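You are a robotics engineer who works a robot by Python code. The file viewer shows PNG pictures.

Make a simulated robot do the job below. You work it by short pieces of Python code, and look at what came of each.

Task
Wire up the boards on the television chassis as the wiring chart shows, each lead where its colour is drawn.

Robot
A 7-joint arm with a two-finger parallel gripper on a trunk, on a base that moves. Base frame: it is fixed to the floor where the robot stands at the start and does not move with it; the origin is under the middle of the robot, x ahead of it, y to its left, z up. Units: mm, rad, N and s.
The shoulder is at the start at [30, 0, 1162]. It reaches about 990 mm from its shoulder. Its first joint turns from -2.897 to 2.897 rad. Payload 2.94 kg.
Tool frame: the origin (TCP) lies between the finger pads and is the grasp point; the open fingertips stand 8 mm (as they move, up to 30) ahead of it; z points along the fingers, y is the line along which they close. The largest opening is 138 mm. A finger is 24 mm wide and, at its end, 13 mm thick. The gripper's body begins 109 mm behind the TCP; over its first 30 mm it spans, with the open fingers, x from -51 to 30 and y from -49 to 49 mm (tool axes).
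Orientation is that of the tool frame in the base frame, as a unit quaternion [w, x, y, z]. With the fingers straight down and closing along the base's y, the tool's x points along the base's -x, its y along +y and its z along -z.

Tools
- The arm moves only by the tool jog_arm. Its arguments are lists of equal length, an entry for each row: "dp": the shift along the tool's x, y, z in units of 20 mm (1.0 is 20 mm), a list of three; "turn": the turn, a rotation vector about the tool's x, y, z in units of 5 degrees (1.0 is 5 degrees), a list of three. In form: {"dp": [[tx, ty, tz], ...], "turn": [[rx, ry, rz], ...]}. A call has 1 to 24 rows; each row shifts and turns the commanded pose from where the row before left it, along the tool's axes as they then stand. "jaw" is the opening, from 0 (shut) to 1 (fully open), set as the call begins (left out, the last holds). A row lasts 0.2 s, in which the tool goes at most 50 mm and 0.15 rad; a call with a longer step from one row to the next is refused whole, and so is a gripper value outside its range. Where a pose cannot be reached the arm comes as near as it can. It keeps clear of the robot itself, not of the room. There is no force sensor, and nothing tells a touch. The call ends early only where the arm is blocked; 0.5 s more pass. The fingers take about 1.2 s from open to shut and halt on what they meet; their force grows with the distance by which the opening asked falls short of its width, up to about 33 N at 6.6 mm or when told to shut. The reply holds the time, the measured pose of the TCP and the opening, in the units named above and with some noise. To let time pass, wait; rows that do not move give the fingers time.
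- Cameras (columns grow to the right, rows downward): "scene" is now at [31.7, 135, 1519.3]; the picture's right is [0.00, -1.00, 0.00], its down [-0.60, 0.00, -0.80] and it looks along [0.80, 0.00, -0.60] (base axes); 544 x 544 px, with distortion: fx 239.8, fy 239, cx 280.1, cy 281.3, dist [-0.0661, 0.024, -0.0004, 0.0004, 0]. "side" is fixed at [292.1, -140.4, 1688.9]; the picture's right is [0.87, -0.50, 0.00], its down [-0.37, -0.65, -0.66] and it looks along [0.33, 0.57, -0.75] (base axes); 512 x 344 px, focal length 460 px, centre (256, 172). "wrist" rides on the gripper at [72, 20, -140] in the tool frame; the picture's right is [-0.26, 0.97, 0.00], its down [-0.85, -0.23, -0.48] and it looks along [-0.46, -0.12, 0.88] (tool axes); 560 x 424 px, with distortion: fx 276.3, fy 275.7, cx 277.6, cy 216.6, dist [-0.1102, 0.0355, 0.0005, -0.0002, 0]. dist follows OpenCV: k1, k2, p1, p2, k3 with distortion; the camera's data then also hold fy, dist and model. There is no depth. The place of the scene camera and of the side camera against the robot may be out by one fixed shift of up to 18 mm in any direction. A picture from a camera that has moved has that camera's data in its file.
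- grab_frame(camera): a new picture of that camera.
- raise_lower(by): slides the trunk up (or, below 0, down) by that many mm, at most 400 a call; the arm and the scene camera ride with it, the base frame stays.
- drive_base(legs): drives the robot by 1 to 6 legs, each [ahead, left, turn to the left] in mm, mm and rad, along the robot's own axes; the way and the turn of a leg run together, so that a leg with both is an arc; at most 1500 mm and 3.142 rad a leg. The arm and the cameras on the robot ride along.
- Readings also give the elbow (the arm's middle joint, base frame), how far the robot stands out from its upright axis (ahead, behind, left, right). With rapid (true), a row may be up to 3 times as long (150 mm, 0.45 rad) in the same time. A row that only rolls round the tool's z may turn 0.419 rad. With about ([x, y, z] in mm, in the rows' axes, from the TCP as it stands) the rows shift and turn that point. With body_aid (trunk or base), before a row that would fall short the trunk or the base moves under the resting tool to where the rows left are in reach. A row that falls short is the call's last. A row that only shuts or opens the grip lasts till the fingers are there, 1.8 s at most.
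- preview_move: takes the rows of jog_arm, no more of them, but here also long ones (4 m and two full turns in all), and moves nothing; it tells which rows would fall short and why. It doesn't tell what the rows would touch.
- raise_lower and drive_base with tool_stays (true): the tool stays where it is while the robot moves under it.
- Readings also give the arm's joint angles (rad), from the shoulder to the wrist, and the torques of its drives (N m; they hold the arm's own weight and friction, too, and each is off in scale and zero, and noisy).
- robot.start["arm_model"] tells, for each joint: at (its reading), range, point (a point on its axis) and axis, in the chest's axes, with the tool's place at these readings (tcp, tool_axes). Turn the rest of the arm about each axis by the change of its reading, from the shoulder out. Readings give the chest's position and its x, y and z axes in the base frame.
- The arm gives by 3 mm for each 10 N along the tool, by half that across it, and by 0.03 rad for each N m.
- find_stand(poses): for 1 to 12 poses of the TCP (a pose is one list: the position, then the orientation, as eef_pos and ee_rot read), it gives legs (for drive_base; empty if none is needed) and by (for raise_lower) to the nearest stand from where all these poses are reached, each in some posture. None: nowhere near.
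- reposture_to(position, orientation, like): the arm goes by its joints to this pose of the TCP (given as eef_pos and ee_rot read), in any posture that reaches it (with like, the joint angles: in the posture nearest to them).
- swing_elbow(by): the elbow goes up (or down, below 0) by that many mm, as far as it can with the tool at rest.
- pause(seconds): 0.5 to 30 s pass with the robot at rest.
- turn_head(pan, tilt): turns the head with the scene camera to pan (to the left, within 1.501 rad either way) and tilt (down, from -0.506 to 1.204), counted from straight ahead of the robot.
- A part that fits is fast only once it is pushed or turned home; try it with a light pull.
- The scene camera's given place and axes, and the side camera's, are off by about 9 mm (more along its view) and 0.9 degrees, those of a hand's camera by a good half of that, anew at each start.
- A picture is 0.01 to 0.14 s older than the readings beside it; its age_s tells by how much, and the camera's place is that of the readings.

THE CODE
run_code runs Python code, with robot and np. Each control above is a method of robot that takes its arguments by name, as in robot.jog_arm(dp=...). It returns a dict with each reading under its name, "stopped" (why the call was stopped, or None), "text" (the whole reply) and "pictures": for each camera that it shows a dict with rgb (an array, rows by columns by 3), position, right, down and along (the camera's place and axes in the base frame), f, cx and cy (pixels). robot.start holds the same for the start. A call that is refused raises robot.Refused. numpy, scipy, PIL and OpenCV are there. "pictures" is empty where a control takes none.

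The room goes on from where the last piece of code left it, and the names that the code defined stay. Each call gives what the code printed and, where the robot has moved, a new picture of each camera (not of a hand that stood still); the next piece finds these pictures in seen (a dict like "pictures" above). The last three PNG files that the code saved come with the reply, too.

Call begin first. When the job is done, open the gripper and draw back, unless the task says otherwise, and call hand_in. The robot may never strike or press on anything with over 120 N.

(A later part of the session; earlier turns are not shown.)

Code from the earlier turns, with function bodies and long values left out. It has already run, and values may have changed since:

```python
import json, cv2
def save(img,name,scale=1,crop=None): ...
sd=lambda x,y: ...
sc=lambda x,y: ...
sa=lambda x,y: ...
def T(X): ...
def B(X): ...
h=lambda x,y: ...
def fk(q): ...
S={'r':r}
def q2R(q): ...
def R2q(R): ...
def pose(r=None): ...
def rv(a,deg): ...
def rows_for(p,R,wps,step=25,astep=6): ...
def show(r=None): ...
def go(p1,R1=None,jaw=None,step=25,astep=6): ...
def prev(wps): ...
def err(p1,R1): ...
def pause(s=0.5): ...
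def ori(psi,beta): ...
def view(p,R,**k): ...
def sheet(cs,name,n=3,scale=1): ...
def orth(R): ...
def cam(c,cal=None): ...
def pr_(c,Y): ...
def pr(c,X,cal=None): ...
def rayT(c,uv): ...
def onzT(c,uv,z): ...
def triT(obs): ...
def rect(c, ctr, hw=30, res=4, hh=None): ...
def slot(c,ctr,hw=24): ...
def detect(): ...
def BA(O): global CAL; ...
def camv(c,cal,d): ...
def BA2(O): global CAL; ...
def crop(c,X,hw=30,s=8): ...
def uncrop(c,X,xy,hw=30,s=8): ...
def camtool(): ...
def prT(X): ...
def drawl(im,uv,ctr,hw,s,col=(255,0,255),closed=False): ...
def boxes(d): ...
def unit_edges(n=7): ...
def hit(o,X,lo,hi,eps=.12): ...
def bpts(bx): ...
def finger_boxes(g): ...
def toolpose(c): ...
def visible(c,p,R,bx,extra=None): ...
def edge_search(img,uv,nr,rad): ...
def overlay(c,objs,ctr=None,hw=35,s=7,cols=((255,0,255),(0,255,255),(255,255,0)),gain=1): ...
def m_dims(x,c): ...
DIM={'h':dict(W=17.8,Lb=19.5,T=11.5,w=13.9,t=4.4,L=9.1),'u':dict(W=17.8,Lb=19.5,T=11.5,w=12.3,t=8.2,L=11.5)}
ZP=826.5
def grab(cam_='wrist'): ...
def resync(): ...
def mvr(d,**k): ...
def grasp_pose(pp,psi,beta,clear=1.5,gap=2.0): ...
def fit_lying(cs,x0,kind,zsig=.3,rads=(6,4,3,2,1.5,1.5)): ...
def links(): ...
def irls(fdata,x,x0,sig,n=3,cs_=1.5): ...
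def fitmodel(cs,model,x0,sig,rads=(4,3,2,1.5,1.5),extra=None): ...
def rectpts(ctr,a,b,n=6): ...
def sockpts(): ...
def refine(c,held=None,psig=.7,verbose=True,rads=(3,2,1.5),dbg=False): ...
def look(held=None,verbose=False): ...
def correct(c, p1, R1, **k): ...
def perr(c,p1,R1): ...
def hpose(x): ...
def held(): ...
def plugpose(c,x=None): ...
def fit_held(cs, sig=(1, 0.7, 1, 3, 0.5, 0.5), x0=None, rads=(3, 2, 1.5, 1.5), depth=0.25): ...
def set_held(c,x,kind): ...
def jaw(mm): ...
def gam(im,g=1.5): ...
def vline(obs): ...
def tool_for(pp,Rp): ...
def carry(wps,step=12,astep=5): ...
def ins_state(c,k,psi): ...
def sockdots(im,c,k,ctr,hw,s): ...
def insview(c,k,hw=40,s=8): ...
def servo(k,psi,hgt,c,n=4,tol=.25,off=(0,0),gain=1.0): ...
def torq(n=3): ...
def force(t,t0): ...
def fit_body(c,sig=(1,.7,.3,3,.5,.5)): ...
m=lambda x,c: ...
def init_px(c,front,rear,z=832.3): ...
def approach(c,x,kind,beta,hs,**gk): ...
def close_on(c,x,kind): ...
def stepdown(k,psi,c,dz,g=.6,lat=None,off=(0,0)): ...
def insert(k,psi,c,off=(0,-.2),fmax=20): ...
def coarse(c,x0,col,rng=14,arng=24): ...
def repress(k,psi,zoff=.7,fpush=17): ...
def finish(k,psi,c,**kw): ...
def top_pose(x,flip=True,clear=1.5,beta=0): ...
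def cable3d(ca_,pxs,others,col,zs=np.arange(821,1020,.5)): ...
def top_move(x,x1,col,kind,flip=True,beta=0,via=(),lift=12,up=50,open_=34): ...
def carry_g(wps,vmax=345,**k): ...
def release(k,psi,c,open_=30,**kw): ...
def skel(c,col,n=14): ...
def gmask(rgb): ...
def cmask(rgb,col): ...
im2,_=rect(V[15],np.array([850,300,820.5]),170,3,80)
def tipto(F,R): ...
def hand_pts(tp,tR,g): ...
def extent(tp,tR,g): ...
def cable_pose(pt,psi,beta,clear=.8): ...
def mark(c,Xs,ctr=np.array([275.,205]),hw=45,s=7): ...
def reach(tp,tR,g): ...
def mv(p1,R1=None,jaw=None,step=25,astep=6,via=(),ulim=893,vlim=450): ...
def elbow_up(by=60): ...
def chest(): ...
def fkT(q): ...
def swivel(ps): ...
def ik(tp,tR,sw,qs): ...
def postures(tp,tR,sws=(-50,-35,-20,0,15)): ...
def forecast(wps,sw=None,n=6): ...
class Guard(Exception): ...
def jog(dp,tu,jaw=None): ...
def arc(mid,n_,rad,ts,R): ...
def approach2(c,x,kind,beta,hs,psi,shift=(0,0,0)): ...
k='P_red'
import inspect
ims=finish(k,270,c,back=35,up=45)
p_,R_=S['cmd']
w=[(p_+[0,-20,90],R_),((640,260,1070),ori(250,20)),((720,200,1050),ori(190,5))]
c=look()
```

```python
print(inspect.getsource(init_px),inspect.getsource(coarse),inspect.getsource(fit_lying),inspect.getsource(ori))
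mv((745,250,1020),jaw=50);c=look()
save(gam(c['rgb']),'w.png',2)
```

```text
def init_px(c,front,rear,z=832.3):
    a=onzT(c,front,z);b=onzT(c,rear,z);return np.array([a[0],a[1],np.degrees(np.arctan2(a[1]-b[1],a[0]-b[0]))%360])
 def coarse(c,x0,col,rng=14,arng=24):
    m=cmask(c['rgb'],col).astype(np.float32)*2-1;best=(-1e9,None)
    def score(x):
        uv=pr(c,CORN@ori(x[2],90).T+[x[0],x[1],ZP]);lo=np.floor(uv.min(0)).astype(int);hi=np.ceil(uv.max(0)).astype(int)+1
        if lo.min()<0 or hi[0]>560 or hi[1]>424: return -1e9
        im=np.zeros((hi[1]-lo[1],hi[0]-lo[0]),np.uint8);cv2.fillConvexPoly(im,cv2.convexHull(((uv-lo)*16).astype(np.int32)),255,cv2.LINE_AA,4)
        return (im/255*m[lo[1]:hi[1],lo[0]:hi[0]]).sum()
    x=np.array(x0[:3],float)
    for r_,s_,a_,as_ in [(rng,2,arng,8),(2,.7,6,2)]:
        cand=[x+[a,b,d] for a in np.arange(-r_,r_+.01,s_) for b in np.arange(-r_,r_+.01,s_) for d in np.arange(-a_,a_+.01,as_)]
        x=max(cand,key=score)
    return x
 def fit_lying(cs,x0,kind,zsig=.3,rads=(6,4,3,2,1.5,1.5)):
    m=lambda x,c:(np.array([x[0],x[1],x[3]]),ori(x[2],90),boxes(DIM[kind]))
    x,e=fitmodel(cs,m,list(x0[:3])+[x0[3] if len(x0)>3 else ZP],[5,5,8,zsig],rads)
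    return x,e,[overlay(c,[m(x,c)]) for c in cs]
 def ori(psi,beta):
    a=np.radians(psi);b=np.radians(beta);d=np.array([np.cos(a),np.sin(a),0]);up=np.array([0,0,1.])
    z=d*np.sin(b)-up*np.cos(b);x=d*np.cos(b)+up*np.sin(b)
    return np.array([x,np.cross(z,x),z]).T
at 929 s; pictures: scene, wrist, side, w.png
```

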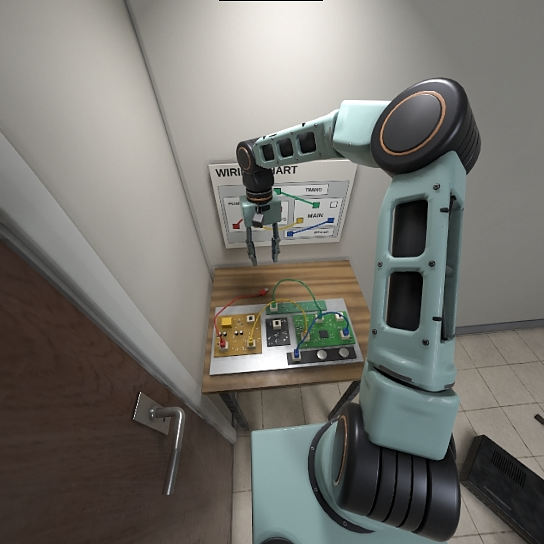

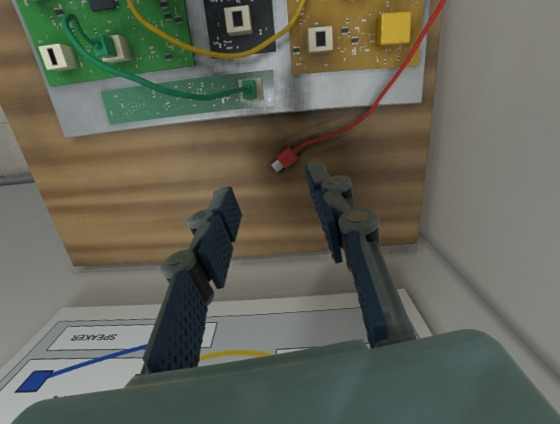

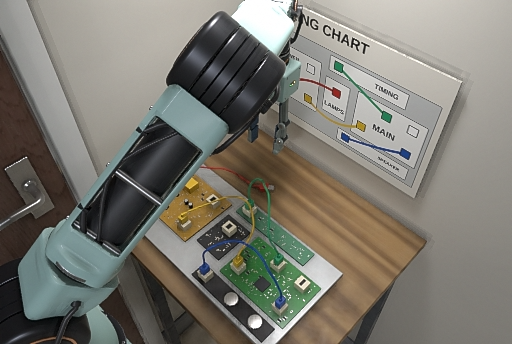

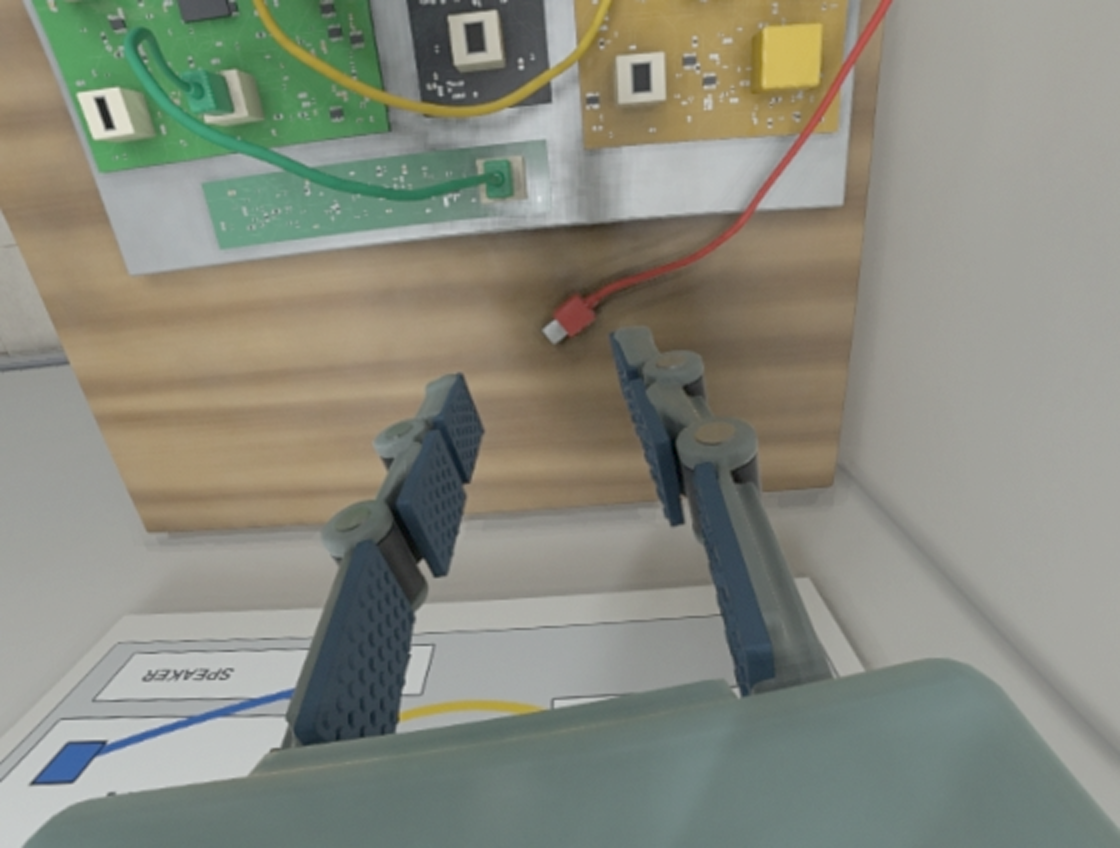

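```python
x0=init_px(c,(281,161),(294,153));print(x0)
x,e,im=fit_lying([c],coarse(c,x0,'red'),'u',rads=(3,2,1.5));print(x,e)
sheet(im,'f.png',n=1)
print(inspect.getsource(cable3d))
for b in (55,):
    gp,gR=grasp_pose((x[0],x[1],ZP),x[2],b);print(gp,reach(gp,gR,34), gp+gR@np.array([0,0,-109]), gp+gR@np.array([0,0,-200]))
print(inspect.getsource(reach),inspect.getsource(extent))
```

```text
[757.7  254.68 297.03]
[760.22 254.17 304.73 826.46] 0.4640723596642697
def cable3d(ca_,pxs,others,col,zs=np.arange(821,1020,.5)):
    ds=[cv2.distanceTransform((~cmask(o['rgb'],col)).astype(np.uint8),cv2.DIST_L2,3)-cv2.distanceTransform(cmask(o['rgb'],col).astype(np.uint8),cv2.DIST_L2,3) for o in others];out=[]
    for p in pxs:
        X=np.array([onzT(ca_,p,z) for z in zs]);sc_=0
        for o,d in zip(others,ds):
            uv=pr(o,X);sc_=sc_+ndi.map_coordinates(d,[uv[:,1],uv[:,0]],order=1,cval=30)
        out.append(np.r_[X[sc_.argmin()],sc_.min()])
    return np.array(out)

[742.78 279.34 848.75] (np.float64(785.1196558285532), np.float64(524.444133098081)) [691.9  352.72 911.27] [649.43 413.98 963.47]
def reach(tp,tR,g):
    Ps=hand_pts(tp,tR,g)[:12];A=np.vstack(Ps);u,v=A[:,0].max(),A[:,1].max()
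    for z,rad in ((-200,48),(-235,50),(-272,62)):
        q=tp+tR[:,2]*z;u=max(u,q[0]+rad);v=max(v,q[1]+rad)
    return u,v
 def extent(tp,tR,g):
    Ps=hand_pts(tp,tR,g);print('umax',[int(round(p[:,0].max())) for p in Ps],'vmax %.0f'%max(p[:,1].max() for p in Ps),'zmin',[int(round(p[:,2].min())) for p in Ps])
at 929 s; pictures: f.png
```

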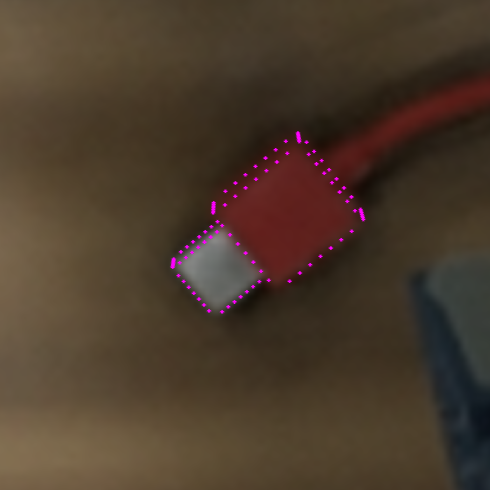

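```python
x1=np.array([803,282,341.])
gp,gR=grasp_pose((x1[0],x1[1],ZP),x1[2],55);print(reach(gp,gR,34));extent(gp,gR,34)
tp,tR=top_pose(x);mv(tp+[0,0,150],tR,jaw=34);print(S['r']['joint angles'])
c=look();correct(c,tp+[0,0,40],tR,jaw=34);c=look()
x,e,im=fit_lying([c],coarse(c,x,'red',6,8),'u',rads=(3,2,1.5,1.5));print(x,e);sheet(im,'f.png',n=1)
```

```text
(np.float64(813.1665000915579), np.float64(426.51029563007114))
umax [798, 779, 771, 752, 813, 798, 788, 772, 734, 722, 681, 726, 674, 652] vmax 448 zmin [822, 834, 841, 854, 822, 834, 841, 854, 884, 887, 869, 971, 915, 929]
[0.185, 0.682, 0.618, 1.559, -0.435, 1.035, 1.518]
[760.56 254.55 303.55 826.49] 0.4132294215167435
at 935 s; pictures: scene, wrist, side, f.png
```

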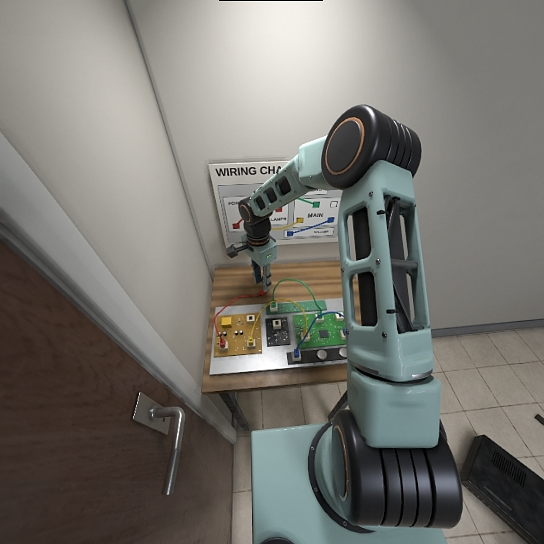

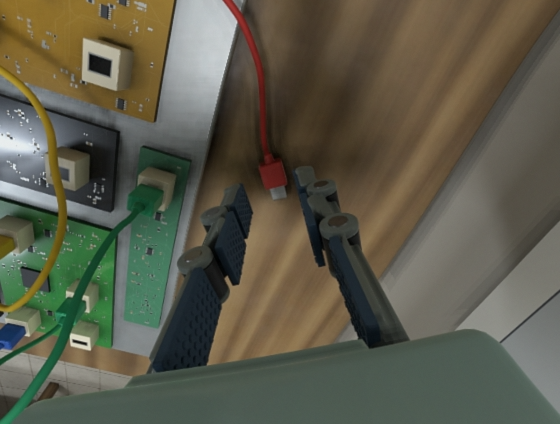

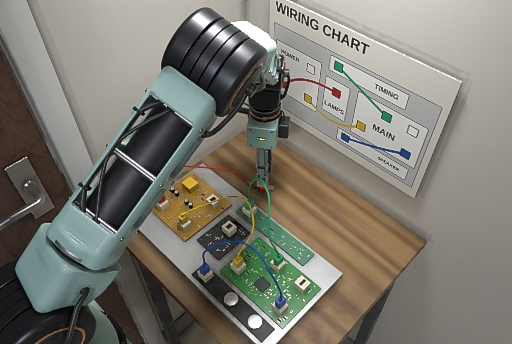

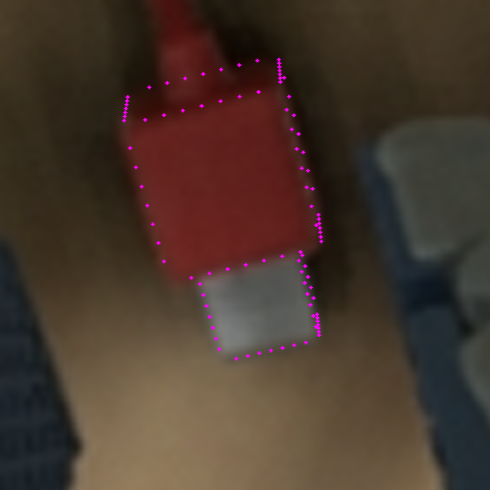

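```python
x1=np.array([803,278,346.])
c,x,ims=top_move(x,x1,'red','u',via=[np.array([785,272,325.])])
sheet(ims,'f.png',n=2)
gp,gR=grasp_pose((x[0],x[1],ZP),x[2],55);print(reach(gp,gR,34));extent(gp,gR,34)
```

```text
from [760.18 254.53 304.01 826.49] 0.4301009437496828
(array([-0.47, -0.26, -0.22]), array([0.29, 0.21, 0.18]))
grip 18.0
to [799.76 276.54 317.98 826.5 ] 0.3425690129986794
(np.float64(820.1557299731091), np.float64(508.17238055403544))
umax [789, 773, 768, 752, 820, 811, 801, 793, 765, 756, 715, 740, 717, 706] vmax 546 zmin [822, 834, 841, 854, 822, 834, 841, 854, 884, 887, 869, 971, 915, 929]
at 950 s; pictures: scene, wrist, side, f.png
```

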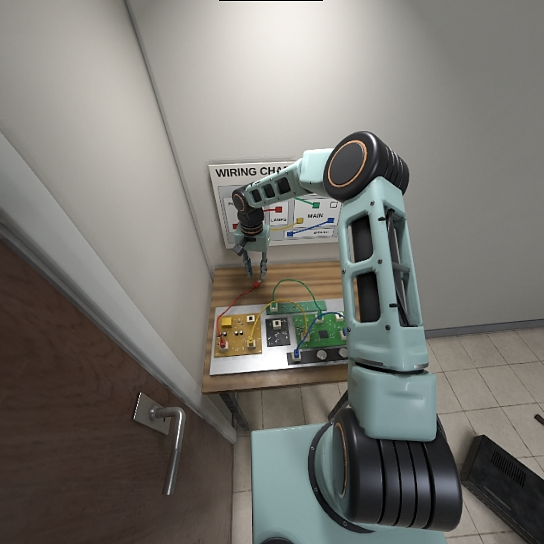

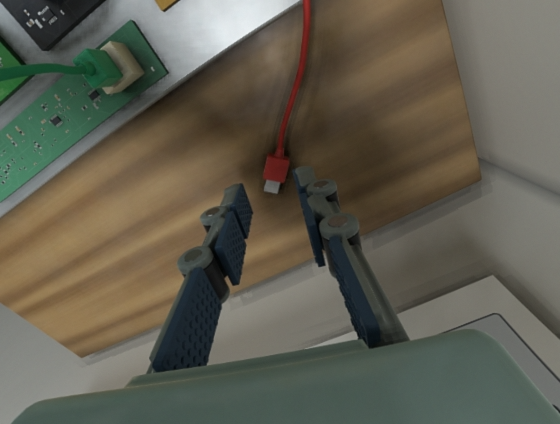

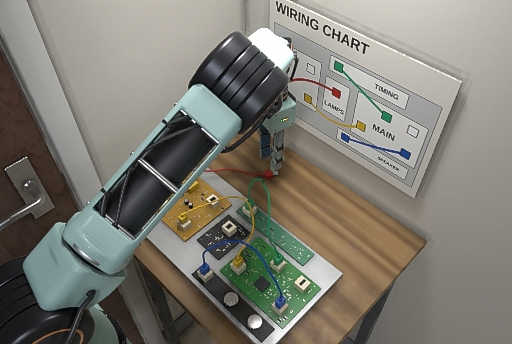

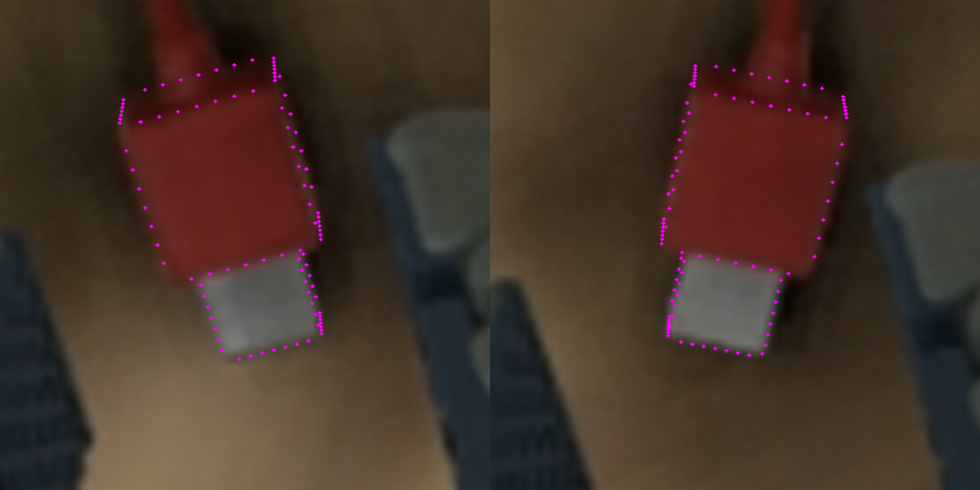

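```python
print(DIM);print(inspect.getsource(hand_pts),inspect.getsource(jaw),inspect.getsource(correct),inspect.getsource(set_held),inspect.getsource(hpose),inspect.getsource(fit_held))
def pose_b(x,beta,cz=-13.3,clear=1.5):
    Rp=ori(x[2],90);Rt=ori(x[2],beta);C1=np.array([x[0],x[1],ZP])+Rp@np.array([-6+clear,0,cz]);return C1+12*Rt[:,0]-29.5*Rt[:,2],Rt
for b in (15,20,25):
    tp,tR=pose_b(x,b);print(b,tp,reach(tp,tR,34));extent(tp,tR,34)
tp,tR=pose_b(x,20)
w=[(S['cmd'][0]+[-30,0,130],S['cmd'][1]),((740,220,1060),ori(230,5)),((750,220,1060),ori(280,12)),(tp+[0,0,150],tR),(tp,tR),pose_b([803,278,343],20),pose_b([803,278,343],55)]
forecast(w)
```

```text
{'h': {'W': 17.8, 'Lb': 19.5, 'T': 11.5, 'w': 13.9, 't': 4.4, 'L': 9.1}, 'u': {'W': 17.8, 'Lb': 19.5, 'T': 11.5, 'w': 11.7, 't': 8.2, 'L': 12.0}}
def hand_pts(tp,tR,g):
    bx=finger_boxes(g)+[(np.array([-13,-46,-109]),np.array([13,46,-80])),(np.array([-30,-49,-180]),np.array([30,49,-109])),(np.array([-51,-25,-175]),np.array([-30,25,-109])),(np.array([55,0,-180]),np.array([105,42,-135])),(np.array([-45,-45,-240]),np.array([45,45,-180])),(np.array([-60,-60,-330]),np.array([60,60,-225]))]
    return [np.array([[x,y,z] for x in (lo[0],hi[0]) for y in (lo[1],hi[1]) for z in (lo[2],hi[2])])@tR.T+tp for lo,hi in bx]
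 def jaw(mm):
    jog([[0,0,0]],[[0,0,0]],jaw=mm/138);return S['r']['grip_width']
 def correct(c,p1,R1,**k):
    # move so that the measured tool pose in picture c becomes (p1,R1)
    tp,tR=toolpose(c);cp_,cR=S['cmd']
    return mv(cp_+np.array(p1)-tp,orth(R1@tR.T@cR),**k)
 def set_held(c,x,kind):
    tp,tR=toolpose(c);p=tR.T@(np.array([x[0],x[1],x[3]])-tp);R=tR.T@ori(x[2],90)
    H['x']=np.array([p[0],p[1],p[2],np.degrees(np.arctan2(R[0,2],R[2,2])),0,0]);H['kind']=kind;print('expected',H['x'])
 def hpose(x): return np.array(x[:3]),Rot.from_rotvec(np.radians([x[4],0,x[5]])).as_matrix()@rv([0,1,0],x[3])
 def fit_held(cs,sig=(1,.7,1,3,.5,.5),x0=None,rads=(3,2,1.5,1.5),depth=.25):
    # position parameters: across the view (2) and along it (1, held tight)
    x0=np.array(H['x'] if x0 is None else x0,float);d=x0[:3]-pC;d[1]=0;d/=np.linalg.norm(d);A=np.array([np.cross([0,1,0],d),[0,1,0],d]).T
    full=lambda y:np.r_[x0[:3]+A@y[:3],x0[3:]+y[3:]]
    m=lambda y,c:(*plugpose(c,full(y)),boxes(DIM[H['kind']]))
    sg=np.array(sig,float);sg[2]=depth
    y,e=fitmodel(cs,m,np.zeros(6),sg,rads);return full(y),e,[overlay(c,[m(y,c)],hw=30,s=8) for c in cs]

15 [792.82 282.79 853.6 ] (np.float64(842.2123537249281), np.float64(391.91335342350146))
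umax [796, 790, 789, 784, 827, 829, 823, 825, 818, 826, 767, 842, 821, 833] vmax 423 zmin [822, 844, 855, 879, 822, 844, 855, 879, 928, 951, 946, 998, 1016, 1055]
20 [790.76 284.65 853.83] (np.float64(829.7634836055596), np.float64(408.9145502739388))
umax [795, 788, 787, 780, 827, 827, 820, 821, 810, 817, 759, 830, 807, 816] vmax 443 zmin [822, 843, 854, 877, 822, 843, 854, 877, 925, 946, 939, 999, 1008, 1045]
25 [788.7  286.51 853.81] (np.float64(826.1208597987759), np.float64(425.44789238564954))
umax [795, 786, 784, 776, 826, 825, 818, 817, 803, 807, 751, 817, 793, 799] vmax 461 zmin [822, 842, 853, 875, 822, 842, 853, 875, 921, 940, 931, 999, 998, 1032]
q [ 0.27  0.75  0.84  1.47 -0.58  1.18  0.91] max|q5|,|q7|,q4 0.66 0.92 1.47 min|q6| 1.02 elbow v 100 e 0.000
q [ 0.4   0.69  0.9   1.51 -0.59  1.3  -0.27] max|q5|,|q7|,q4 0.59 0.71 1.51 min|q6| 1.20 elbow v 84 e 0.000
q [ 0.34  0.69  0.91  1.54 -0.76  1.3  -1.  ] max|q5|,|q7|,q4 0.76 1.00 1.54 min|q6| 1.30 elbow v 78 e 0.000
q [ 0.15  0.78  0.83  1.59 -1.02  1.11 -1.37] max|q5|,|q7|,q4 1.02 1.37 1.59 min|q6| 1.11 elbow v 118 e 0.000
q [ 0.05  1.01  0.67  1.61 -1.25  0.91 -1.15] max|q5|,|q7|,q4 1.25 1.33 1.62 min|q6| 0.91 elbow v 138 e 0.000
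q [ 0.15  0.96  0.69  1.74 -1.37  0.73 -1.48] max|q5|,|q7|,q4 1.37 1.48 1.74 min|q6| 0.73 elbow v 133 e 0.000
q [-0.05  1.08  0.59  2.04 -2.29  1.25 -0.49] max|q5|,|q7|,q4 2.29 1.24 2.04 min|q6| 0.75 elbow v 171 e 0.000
at 950 s; pictures: none, as the robot has not moved
```

```python
tp,tR=pose_b(x,18)
w=[(S['cmd'][0]+[-30,0,130],S['cmd'][1]),((740,220,1060),ori(230,5)),((750,220,1060),ori(280,12)),(tp+[0,0,150],tR)]
mv(*w[-1],via=w[:-1],jaw=34);print(S['r']['joint angles'],links()[0][3])
c=look();correct(c,tp+[0,0,40],tR,step=15);c=look()
x,e,im=fit_lying([c],coarse(c,x,'red',6,8),'u',rads=(3,2,1.5,1.5));print(x,e);sheet(im,'f.png',n=1)
print(S['r']['joint angles'],links()[0][3])
```

```text
[0.305, 0.942, 1.131, 1.562, -1.211, 1.286, -1.312] [ 521.09   72.82 1360.5 ]
[799.97 277.91 317.14 826.43] 0.4357059656809214
[0.25, 1.096, 0.998, 1.6, -1.37, 1.145, -1.192] [ 551.57   80.27 1311.22]
at 964 s; pictures: scene, wrist, side, f.png
```

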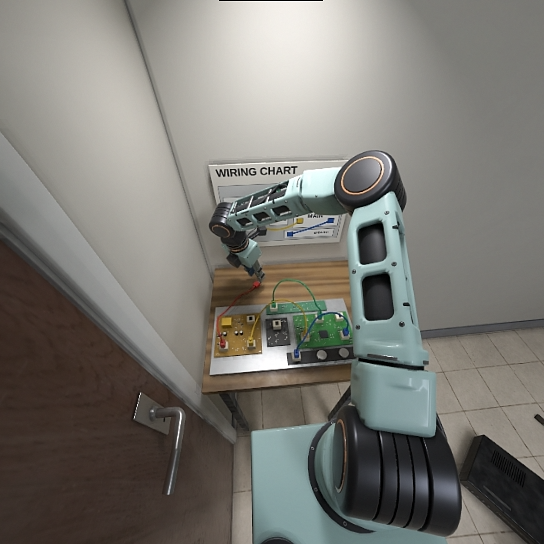

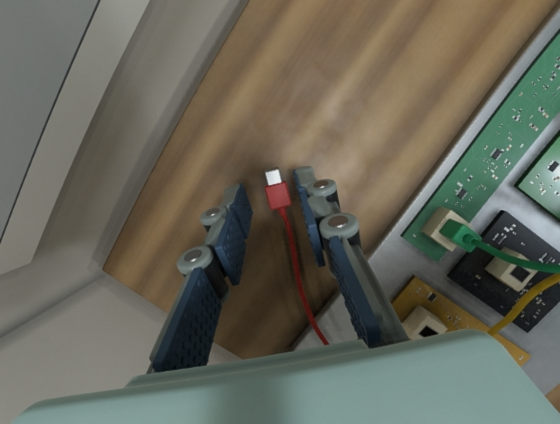

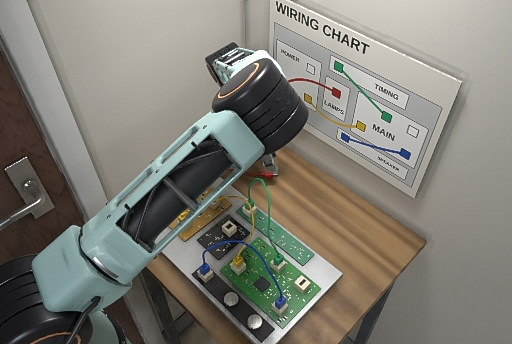

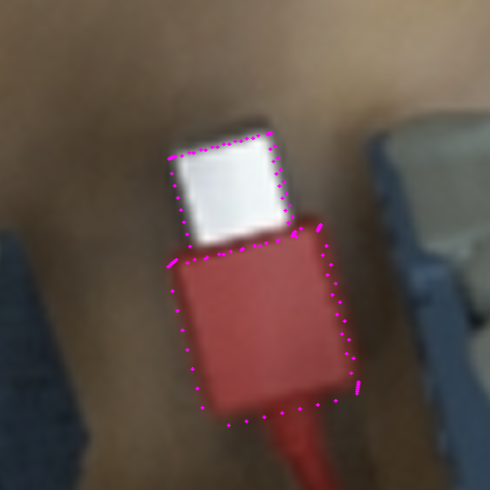

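```python
ims=[]
for hgt in (12,4,0):
    tp,tR=pose_b(x,18);correct(c,tp+[0,0,hgt],tR,step=10 if hgt>10 else 4);c=look()
    x,e,im=fit_lying([c],x[:3],'u',rads=(3,2,1.5,1.5));ims+=im;tp,tR=pose_b(x,18);print(hgt,x,e,*perr(c,tp+[0,0,hgt],tR))
c,ia=close_on(c,x,'u');ims+=ia
sheet([cv2.resize(i,(400,400)) for i in ims],'f.png',n=4)
```

```text
12 [799.11 277.46 315.25 826.34] 0.7375193126140503 [ 0.06 -0.28 -1.  ] [-0.05 -0.4   1.8 ]
4 [798.92 277.52 316.07 826.38] 0.5149582368757446 [-0.02 -0.14  0.02] [-0.01  0.23 -0.54]
0 [799.19 277.76 315.89 826.35] 0.5342080079441246 [-0.13  0.9   1.32] [ 0.07  0.18 -0.32]
expected [ 2.36  0.46 30.95 72.18  0.    0.  ]
grip 18.1 held [ 2.23  0.3  30.96 72.1   0.14 -0.5 ] 0.39112728615162884 [799.17 277.93 826.21]
at 969 s; pictures: scene, wrist, side, f.png
```

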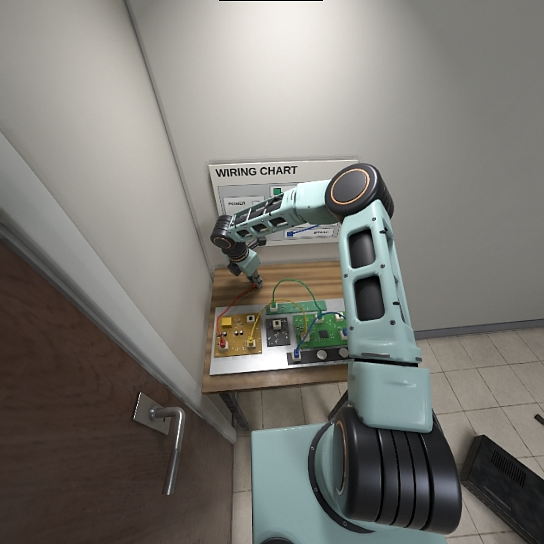

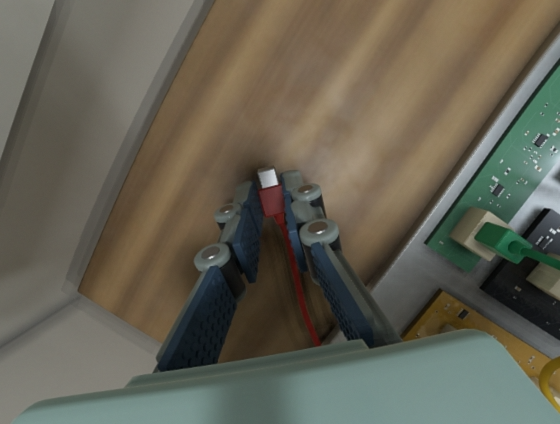

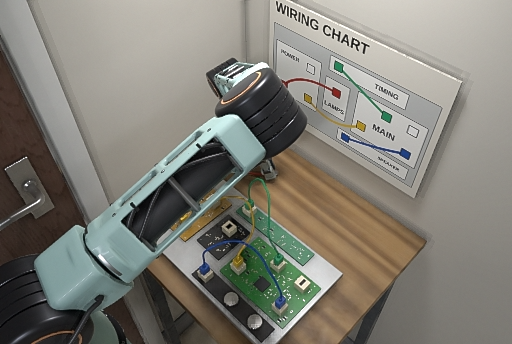

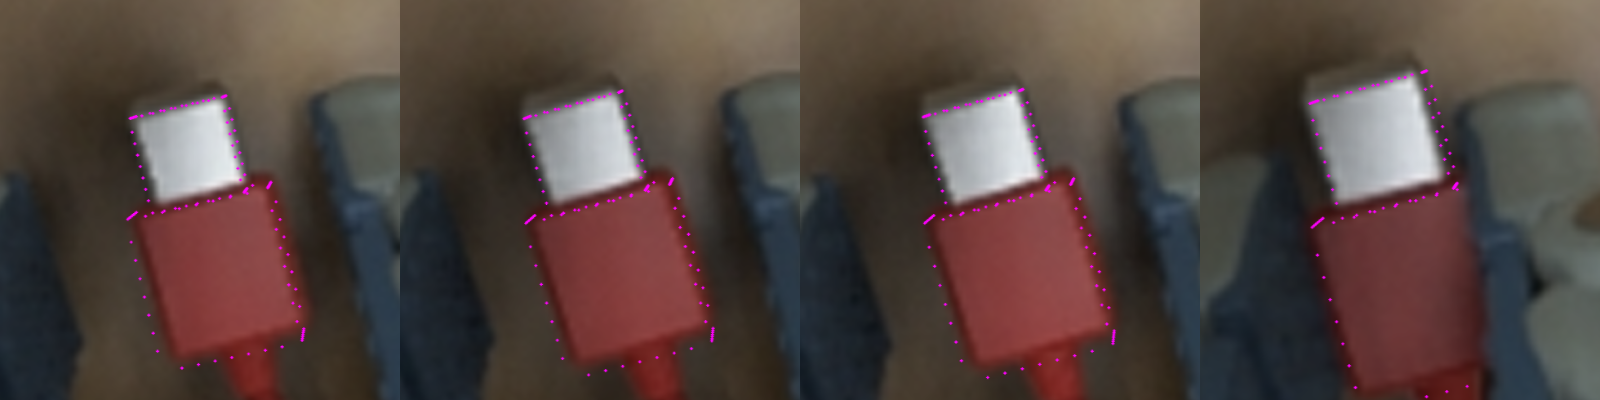

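```python
tp0,tR0=toolpose(c);x1=np.array([803,281,344.])
tp1,tR1=pose_b(x1,18)
mvr([0,0,6],step=4);c=look()
correct(c,tp1+[0,0,6],tR1,step=8,astep=4);c=look();print(perr(c,tp1+[0,0,6],tR1))
correct(c,tp1+[0,0,1.3],tR1,step=3);c=look();print(perr(c,tp1,tR1),S['r']['grip_width'])
c_a=c
print(jaw(18.8));c=look();print(S['r']['grip_width'],S['r']['joint angles'])
sheet([gam(crop(a,[x1[0]-8,x1[1]+2,ZP],35,7)) for a in (c_a,c)],'f.png',n=2)
```

```text
(array([-0.27,  1.87, -0.39]), array([-0.21, -0.31, -0.14]))
(array([1.31, 0.3 , 0.84]), array([ 0.31,  0.11, -0.1 ])) 18.1
18.2
18.2 [0.339, 1.147, 0.998, 1.709, -1.525, 0.969, -1.531]
at 976 s; pictures: scene, wrist, side, f.png
```

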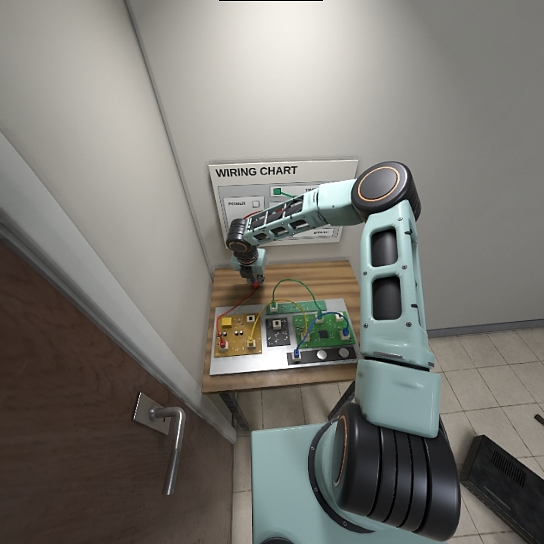

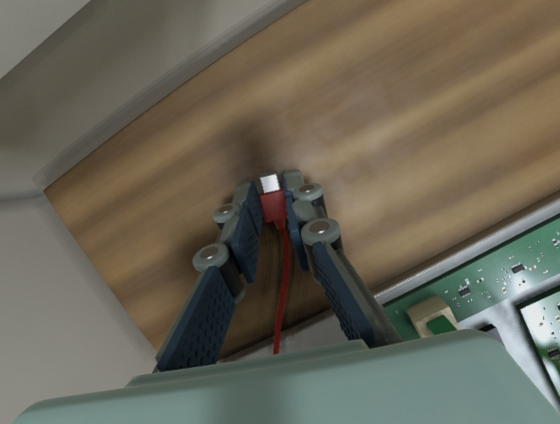

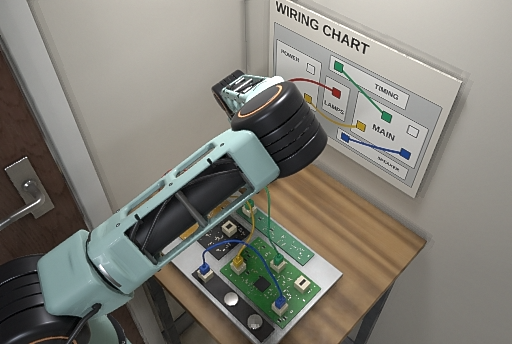

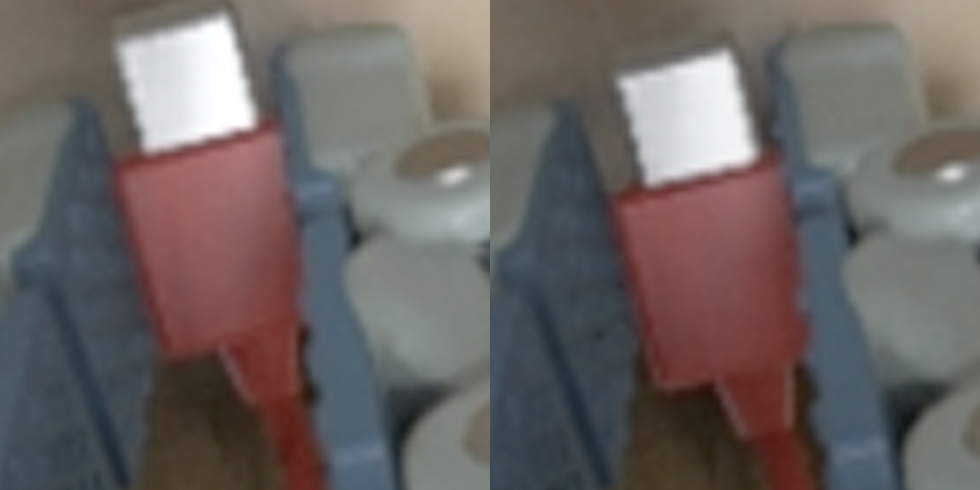

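```python
def fit_free(c,x0,pitch=90):
    m=lambda y,c:(np.array([y[0],y[1],y[3]]),ori(y[2],y[4]),boxes(DIM['u']))
    y,e=fitmodel([c],m,[x0[0],x0[1],x0[2],ZP,pitch],[5,5,4,.3,2],(3,2,1.5,1.5));return y,e,[overlay(c,[m(y,c)])]
xs=x1+[-2,.6,0]
y,e,ims=fit_free(c,xs);print(y,e)
for b in (24,31):
    tp,tR=pose_b([xs[0],xs[1],344],b,clear=2.0);correct(c,tp,tR,step=4,astep=2.5);c=look()
    y,e,im=fit_free(c,y);ims+=im;print(b,y,e,*perr(c,tp,tR),S['r']['grip_width'])
sheet(ims,'f.png',n=3)
```

```text
[801.52 281.82 345.6  826.39  88.28] 0.44184335510174927
24 [799.61 281.6  345.83 826.39  90.46] 0.5080739447950028 [-0.46  0.19 -0.23] [-0.05  0.08  0.08] 18.2
31 [799.66 281.48 347.48 826.38  88.45] 0.6511047581592287 [ 0.57 -0.45  0.56] [-0.13  0.05 -0.05] 18.2
at 979 s; pictures: scene, wrist, side, f.png
```

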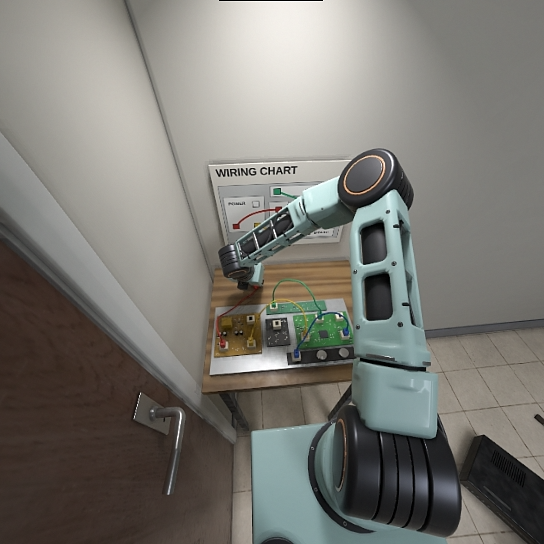

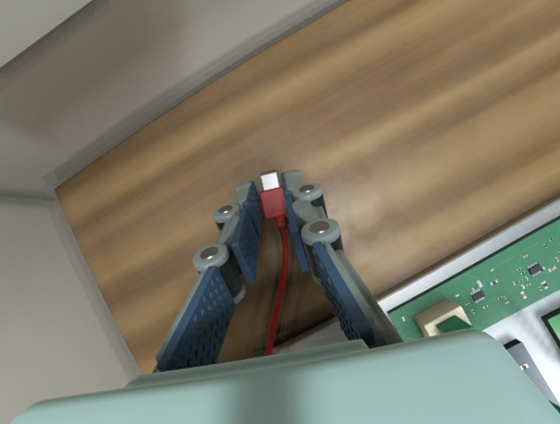

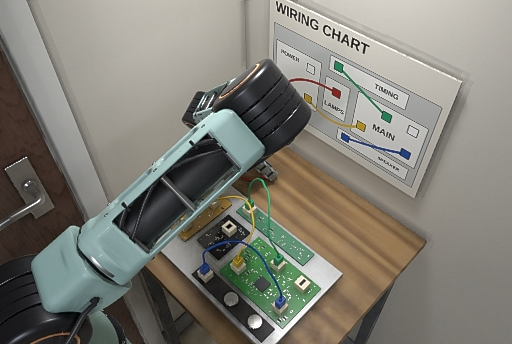

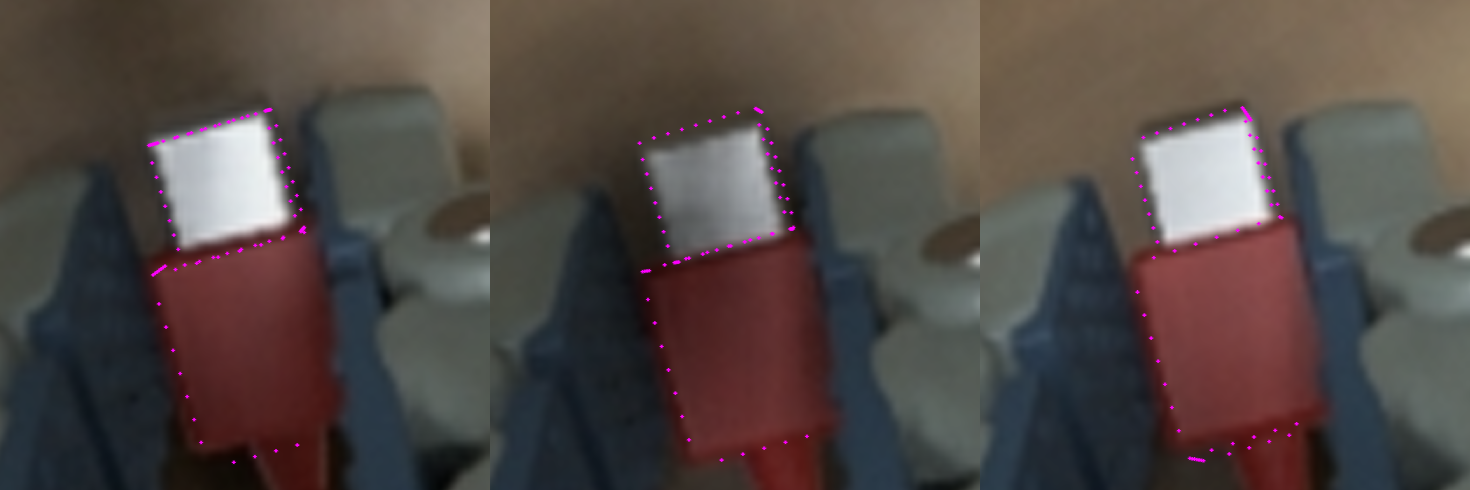

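```python
ims=[]
for b in (39,47,55):
    tp,tR=pose_b([800.2,281.6,344.5],b,clear=2.0);correct(c,tp,tR,step=4,astep=2.5);c=look()
    y,e,im=fit_free(c,y);ims+=im;print(b,y,e,*perr(c,tp,tR),S['r']['grip_width'],S['r']['joint angles'],links()[0][3])
sheet(ims,'f.png',n=3)
```

```text
39 [798.42 279.97 346.18 826.36  89.03] 0.649357243043074 [-1.09 -1.51  0.21] [-0.08 -0.28 -0.02] 18.2 [0.22, 1.089, 0.859, 1.986, -2.086, 1.068, -0.901] [ 552.99   87.47 1308.05]
47 [798.13 281.29 352.78 826.42  87.69] 0.6521727803452209 [ 0.72  0.64 -1.08] [0.02 0.12 0.04] 18.2 [0.155, 1.121, 0.805, 2.033, -2.241, 1.197, -0.735] [ 560.18  106.8  1296.2 ]
55 [795.81 281.05 351.   826.47  85.62] 0.5540024092939331 [-1.03  0.91  2.69] [-0.13 -0.07  0.19] 18.2 [0.082, 1.162, 0.74, 2.066, -2.367, 1.353, -0.6] [ 567.07  129.17 1280.95]
at 984 s; pictures: scene, wrist, side, f.png
```

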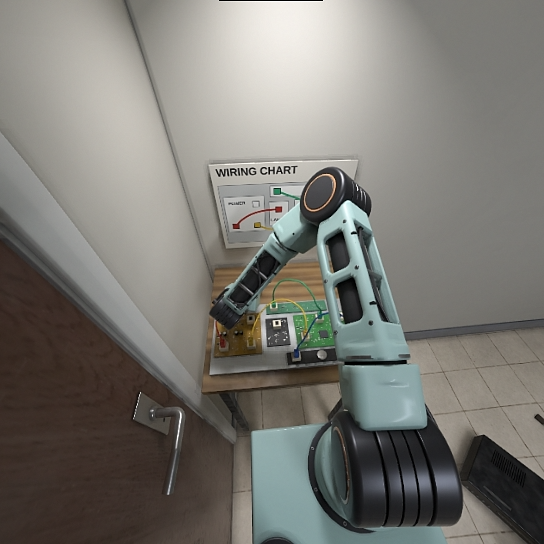

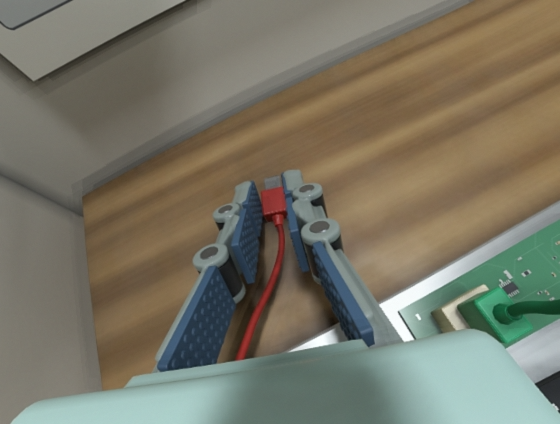

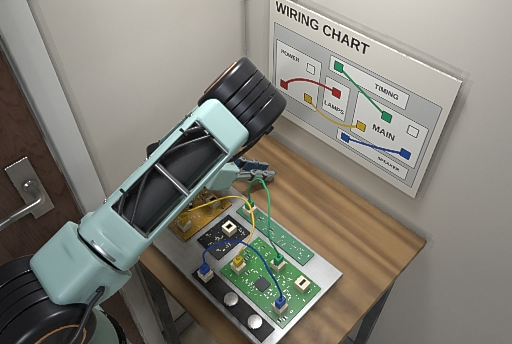

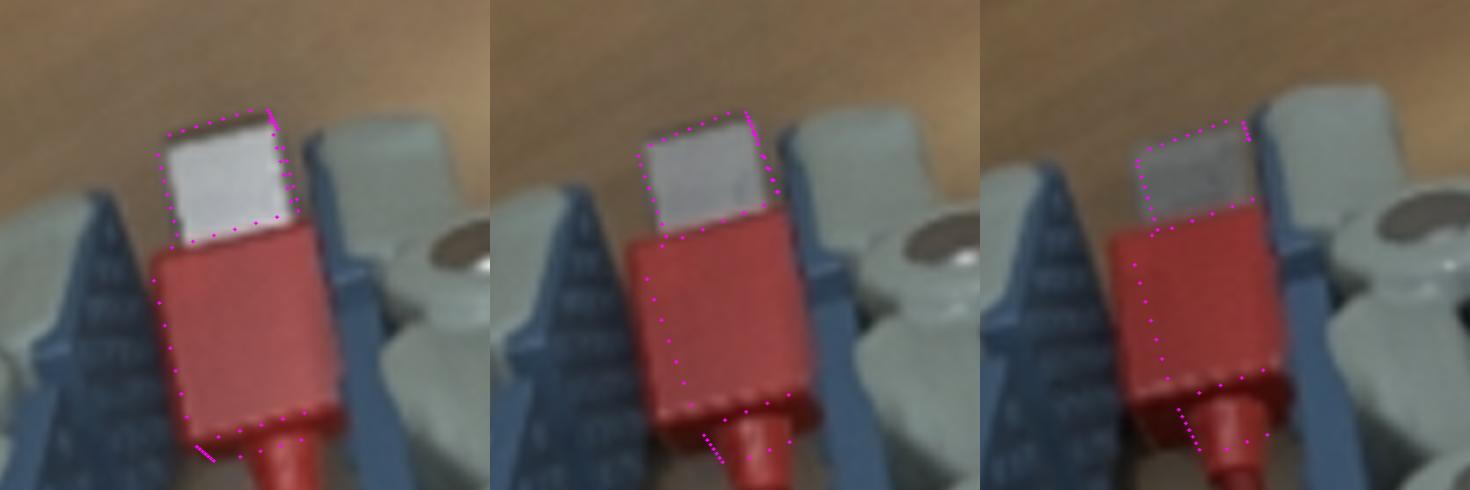

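```python
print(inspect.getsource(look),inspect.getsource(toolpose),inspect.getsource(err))
c=look();tp,tR=toolpose(c);print(tp,S['cmd'][0],err())
def centred(c,x):
    tp,tR=toolpose(c);p=np.array([x[0],x[1],ZP]);p=p-tR[:,1]*((p-tp)@tR[:,1]);return np.array([p[0],p[1],np.degrees(np.arctan2(tR[1,2],tR[0,2]))%360])
x0=centred(c,[797,282]);print(x0)
xc=coarse(c,x0,'red',4,0);print(xc)
x,e,im=fit_lying([c],[xc[0],xc[1],x0[2]],'u',rads=(2,1.5,1.5));print(x,e)
y,e,im2=fit_free(c,x);print(y,e)
sheet(im+im2,'f.png',n=2)
gp,gR=grasp_pose((x[0],x[1],ZP),x[2],55);print(perr(c,gp,gR))
```

```text
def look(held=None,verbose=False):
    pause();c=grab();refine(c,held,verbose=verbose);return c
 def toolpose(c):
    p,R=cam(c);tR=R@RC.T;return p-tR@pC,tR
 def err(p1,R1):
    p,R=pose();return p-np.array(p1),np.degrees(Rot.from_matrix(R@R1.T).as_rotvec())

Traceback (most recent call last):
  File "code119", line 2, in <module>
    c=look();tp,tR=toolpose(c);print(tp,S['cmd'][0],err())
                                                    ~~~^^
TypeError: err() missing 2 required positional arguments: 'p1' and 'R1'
at 985 s; pictures: scene, wrist, side
```

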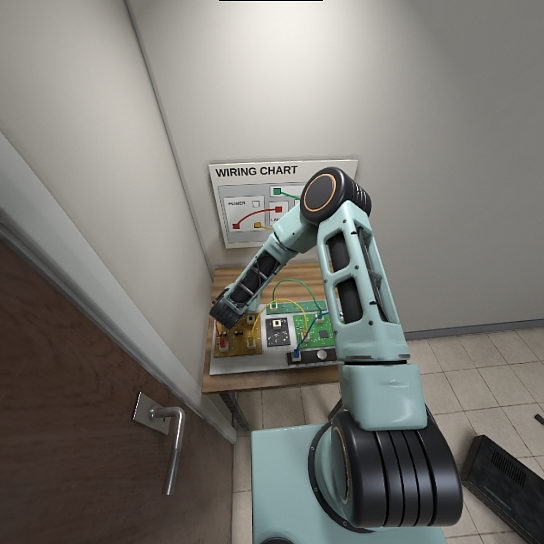

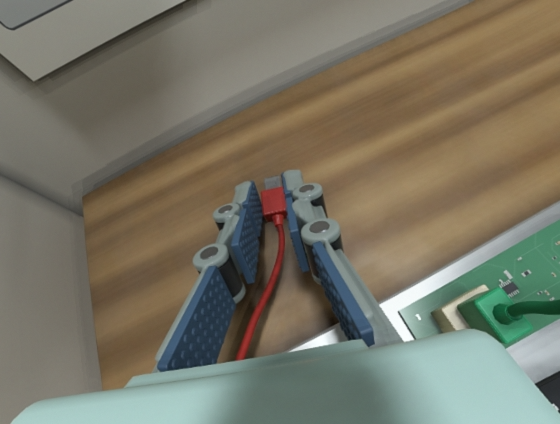

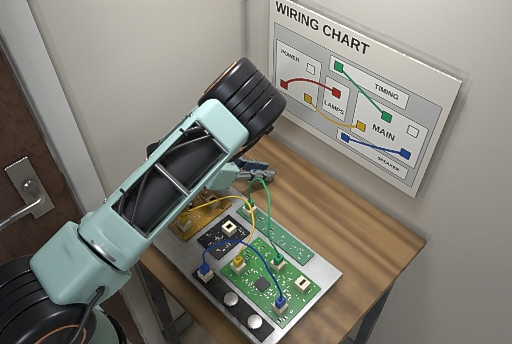

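```python
tp,tR=toolpose(c);print(tp,S['cmd'][0],pose()[0])
def centred(c,x):
    tp,tR=toolpose(c);p=np.array([x[0],x[1],ZP]);p=p-tR[:,1]*((p-tp)@tR[:,1]);return np.array([p[0],p[1],np.degrees(np.arctan2(tR[1,2],tR[0,2]))%360])
x0=centred(c,[797,282]);print(x0)
xc=coarse(c,x0,'red',4,0);print(xc)
x,e,im=fit_lying([c],[xc[0],xc[1],x0[2]],'u',rads=(2,1.5,1.5));print(x,e)
y,e,im2=fit_free(c,x);print(y,e)
sheet(im+im2,'f.png',n=2)
gp,gR=grasp_pose((x[0],x[1],ZP),x[2],55);print(perr(c,gp,gR))
cc=grab();refine(cc,None,verbose=True);print(toolpose(cc)[0])
```

```text
[769.78 290.61 852.  ] [770.93 289.54 851.4 ] [769.67 289.55 851.4 ]
[797.28 283.04 344.62]
[796.68 285.14 350.62]
[797.07 285.39 335.23 826.46] 0.372377489999901
[796.32 283.72 332.46 826.53  88.38] 0.6469200662215778
(array([ 0.51, -7.61,  3.25]), array([-0.13, -0.06,  9.47]))
refine: no sockets
[769.78 290.61 852.  ]
at 985 s; pictures: f.png
```

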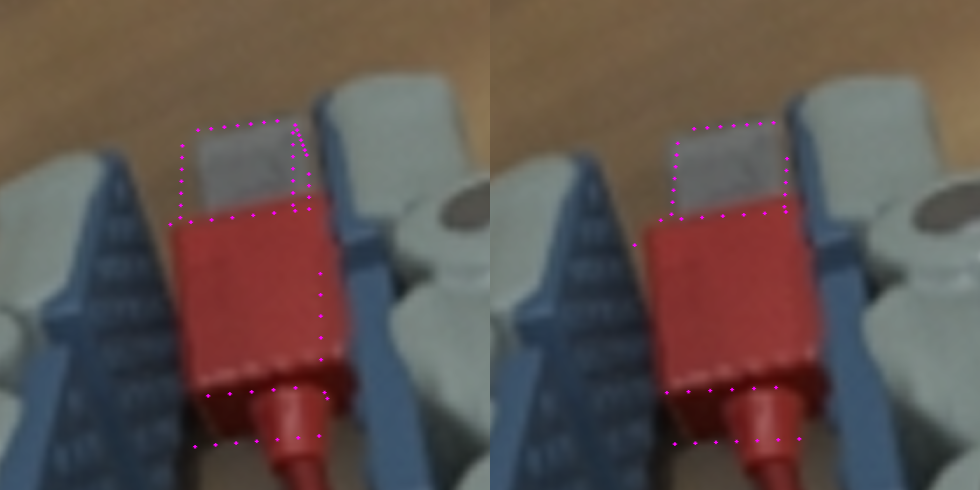

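```python
ims=[]
d_=np.array([np.cos(np.radians(x0[2])),np.sin(np.radians(x0[2]))])
m=lambda y,c:(np.array([x0[0]+y[0]*d_[0]-y[1]*d_[1],x0[1]+y[0]*d_[1]+y[1]*d_[0],ZP]),ori(x0[2]+y[2],90),boxes(DIM['u']))
y,e=fitmodel([c],m,[0,0,-1],[3,.3,1],(2,1.5,1.5));print(y,e);ims.append(overlay(c,[m(y,c)],hw=30,s=9))
x=np.r_[m(y,c)[0][:2],x0[2]+y[2],ZP];print(x)
gp,gR=grasp_pose((x[0],x[1],ZP),x0[2],55);print(perr(c,gp,gR))
set_held(c,x,'u')
sheet(ims,'f.png',n=1)
```

```text
[ 0.06 -0.6  -3.11] 0.4146573848767431
[797.19 282.44 341.51 826.5 ]
(array([2.12, 0.05, 3.25]), array([-0.13, -0.07,  0.07]))
expected [-4.55  0.6  38.04 34.9   0.    0.  ]
at 985 s; pictures: f.png
```

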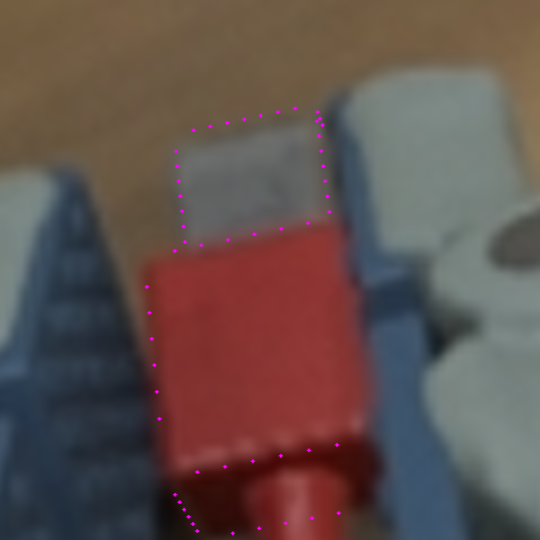

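```python
t0=torq();mvr([-1.5*d_[0],-1.5*d_[1],-2.5],step=2);t=torq(2);print(force(t,t0));c=look();print(toolpose(c)[0])
def fit_gap(c,x):
    x0=centred(c,x);d_=np.array([np.cos(np.radians(x0[2])),np.sin(np.radians(x0[2]))])
    m=lambda y,c:(np.array([x0[0]+y[0]*d_[0]-y[1]*d_[1],x0[1]+y[0]*d_[1]+y[1]*d_[0],ZP]),ori(x0[2]+y[2],90),boxes(DIM['u']))
    y,e=fitmodel([c],m,[0,-.4,-2],[3,.3,1],(2,1.5,1.5));print(y,e)
    return np.r_[m(y,c)[0][:2],x0[2]+y[2],ZP],x0[2],overlay(c,[m(y,c)],hw=30,s=8)
x,hd,i0=fit_gap(c,x);gp,gR=grasp_pose((x[0],x[1],ZP),hd,55);print(x,perr(c,gp,gR));set_held(c,x,'u')
sheet([i0],'f.png',n=1)
```

```text
[ 0.09 -0.08  0.37]
[769.16 290.34 848.77]
[ 0.   -0.45 -1.93] 0.41841713451331725
[797.12 282.18 342.7  826.5 ] (array([1.57, 0.04, 0.02]), array([-0.11,  0.04,  0.08]))
expected [-1.54  0.45 36.63 35.    0.    0.  ]
at 989 s; pictures: scene, wrist, side, f.png
```

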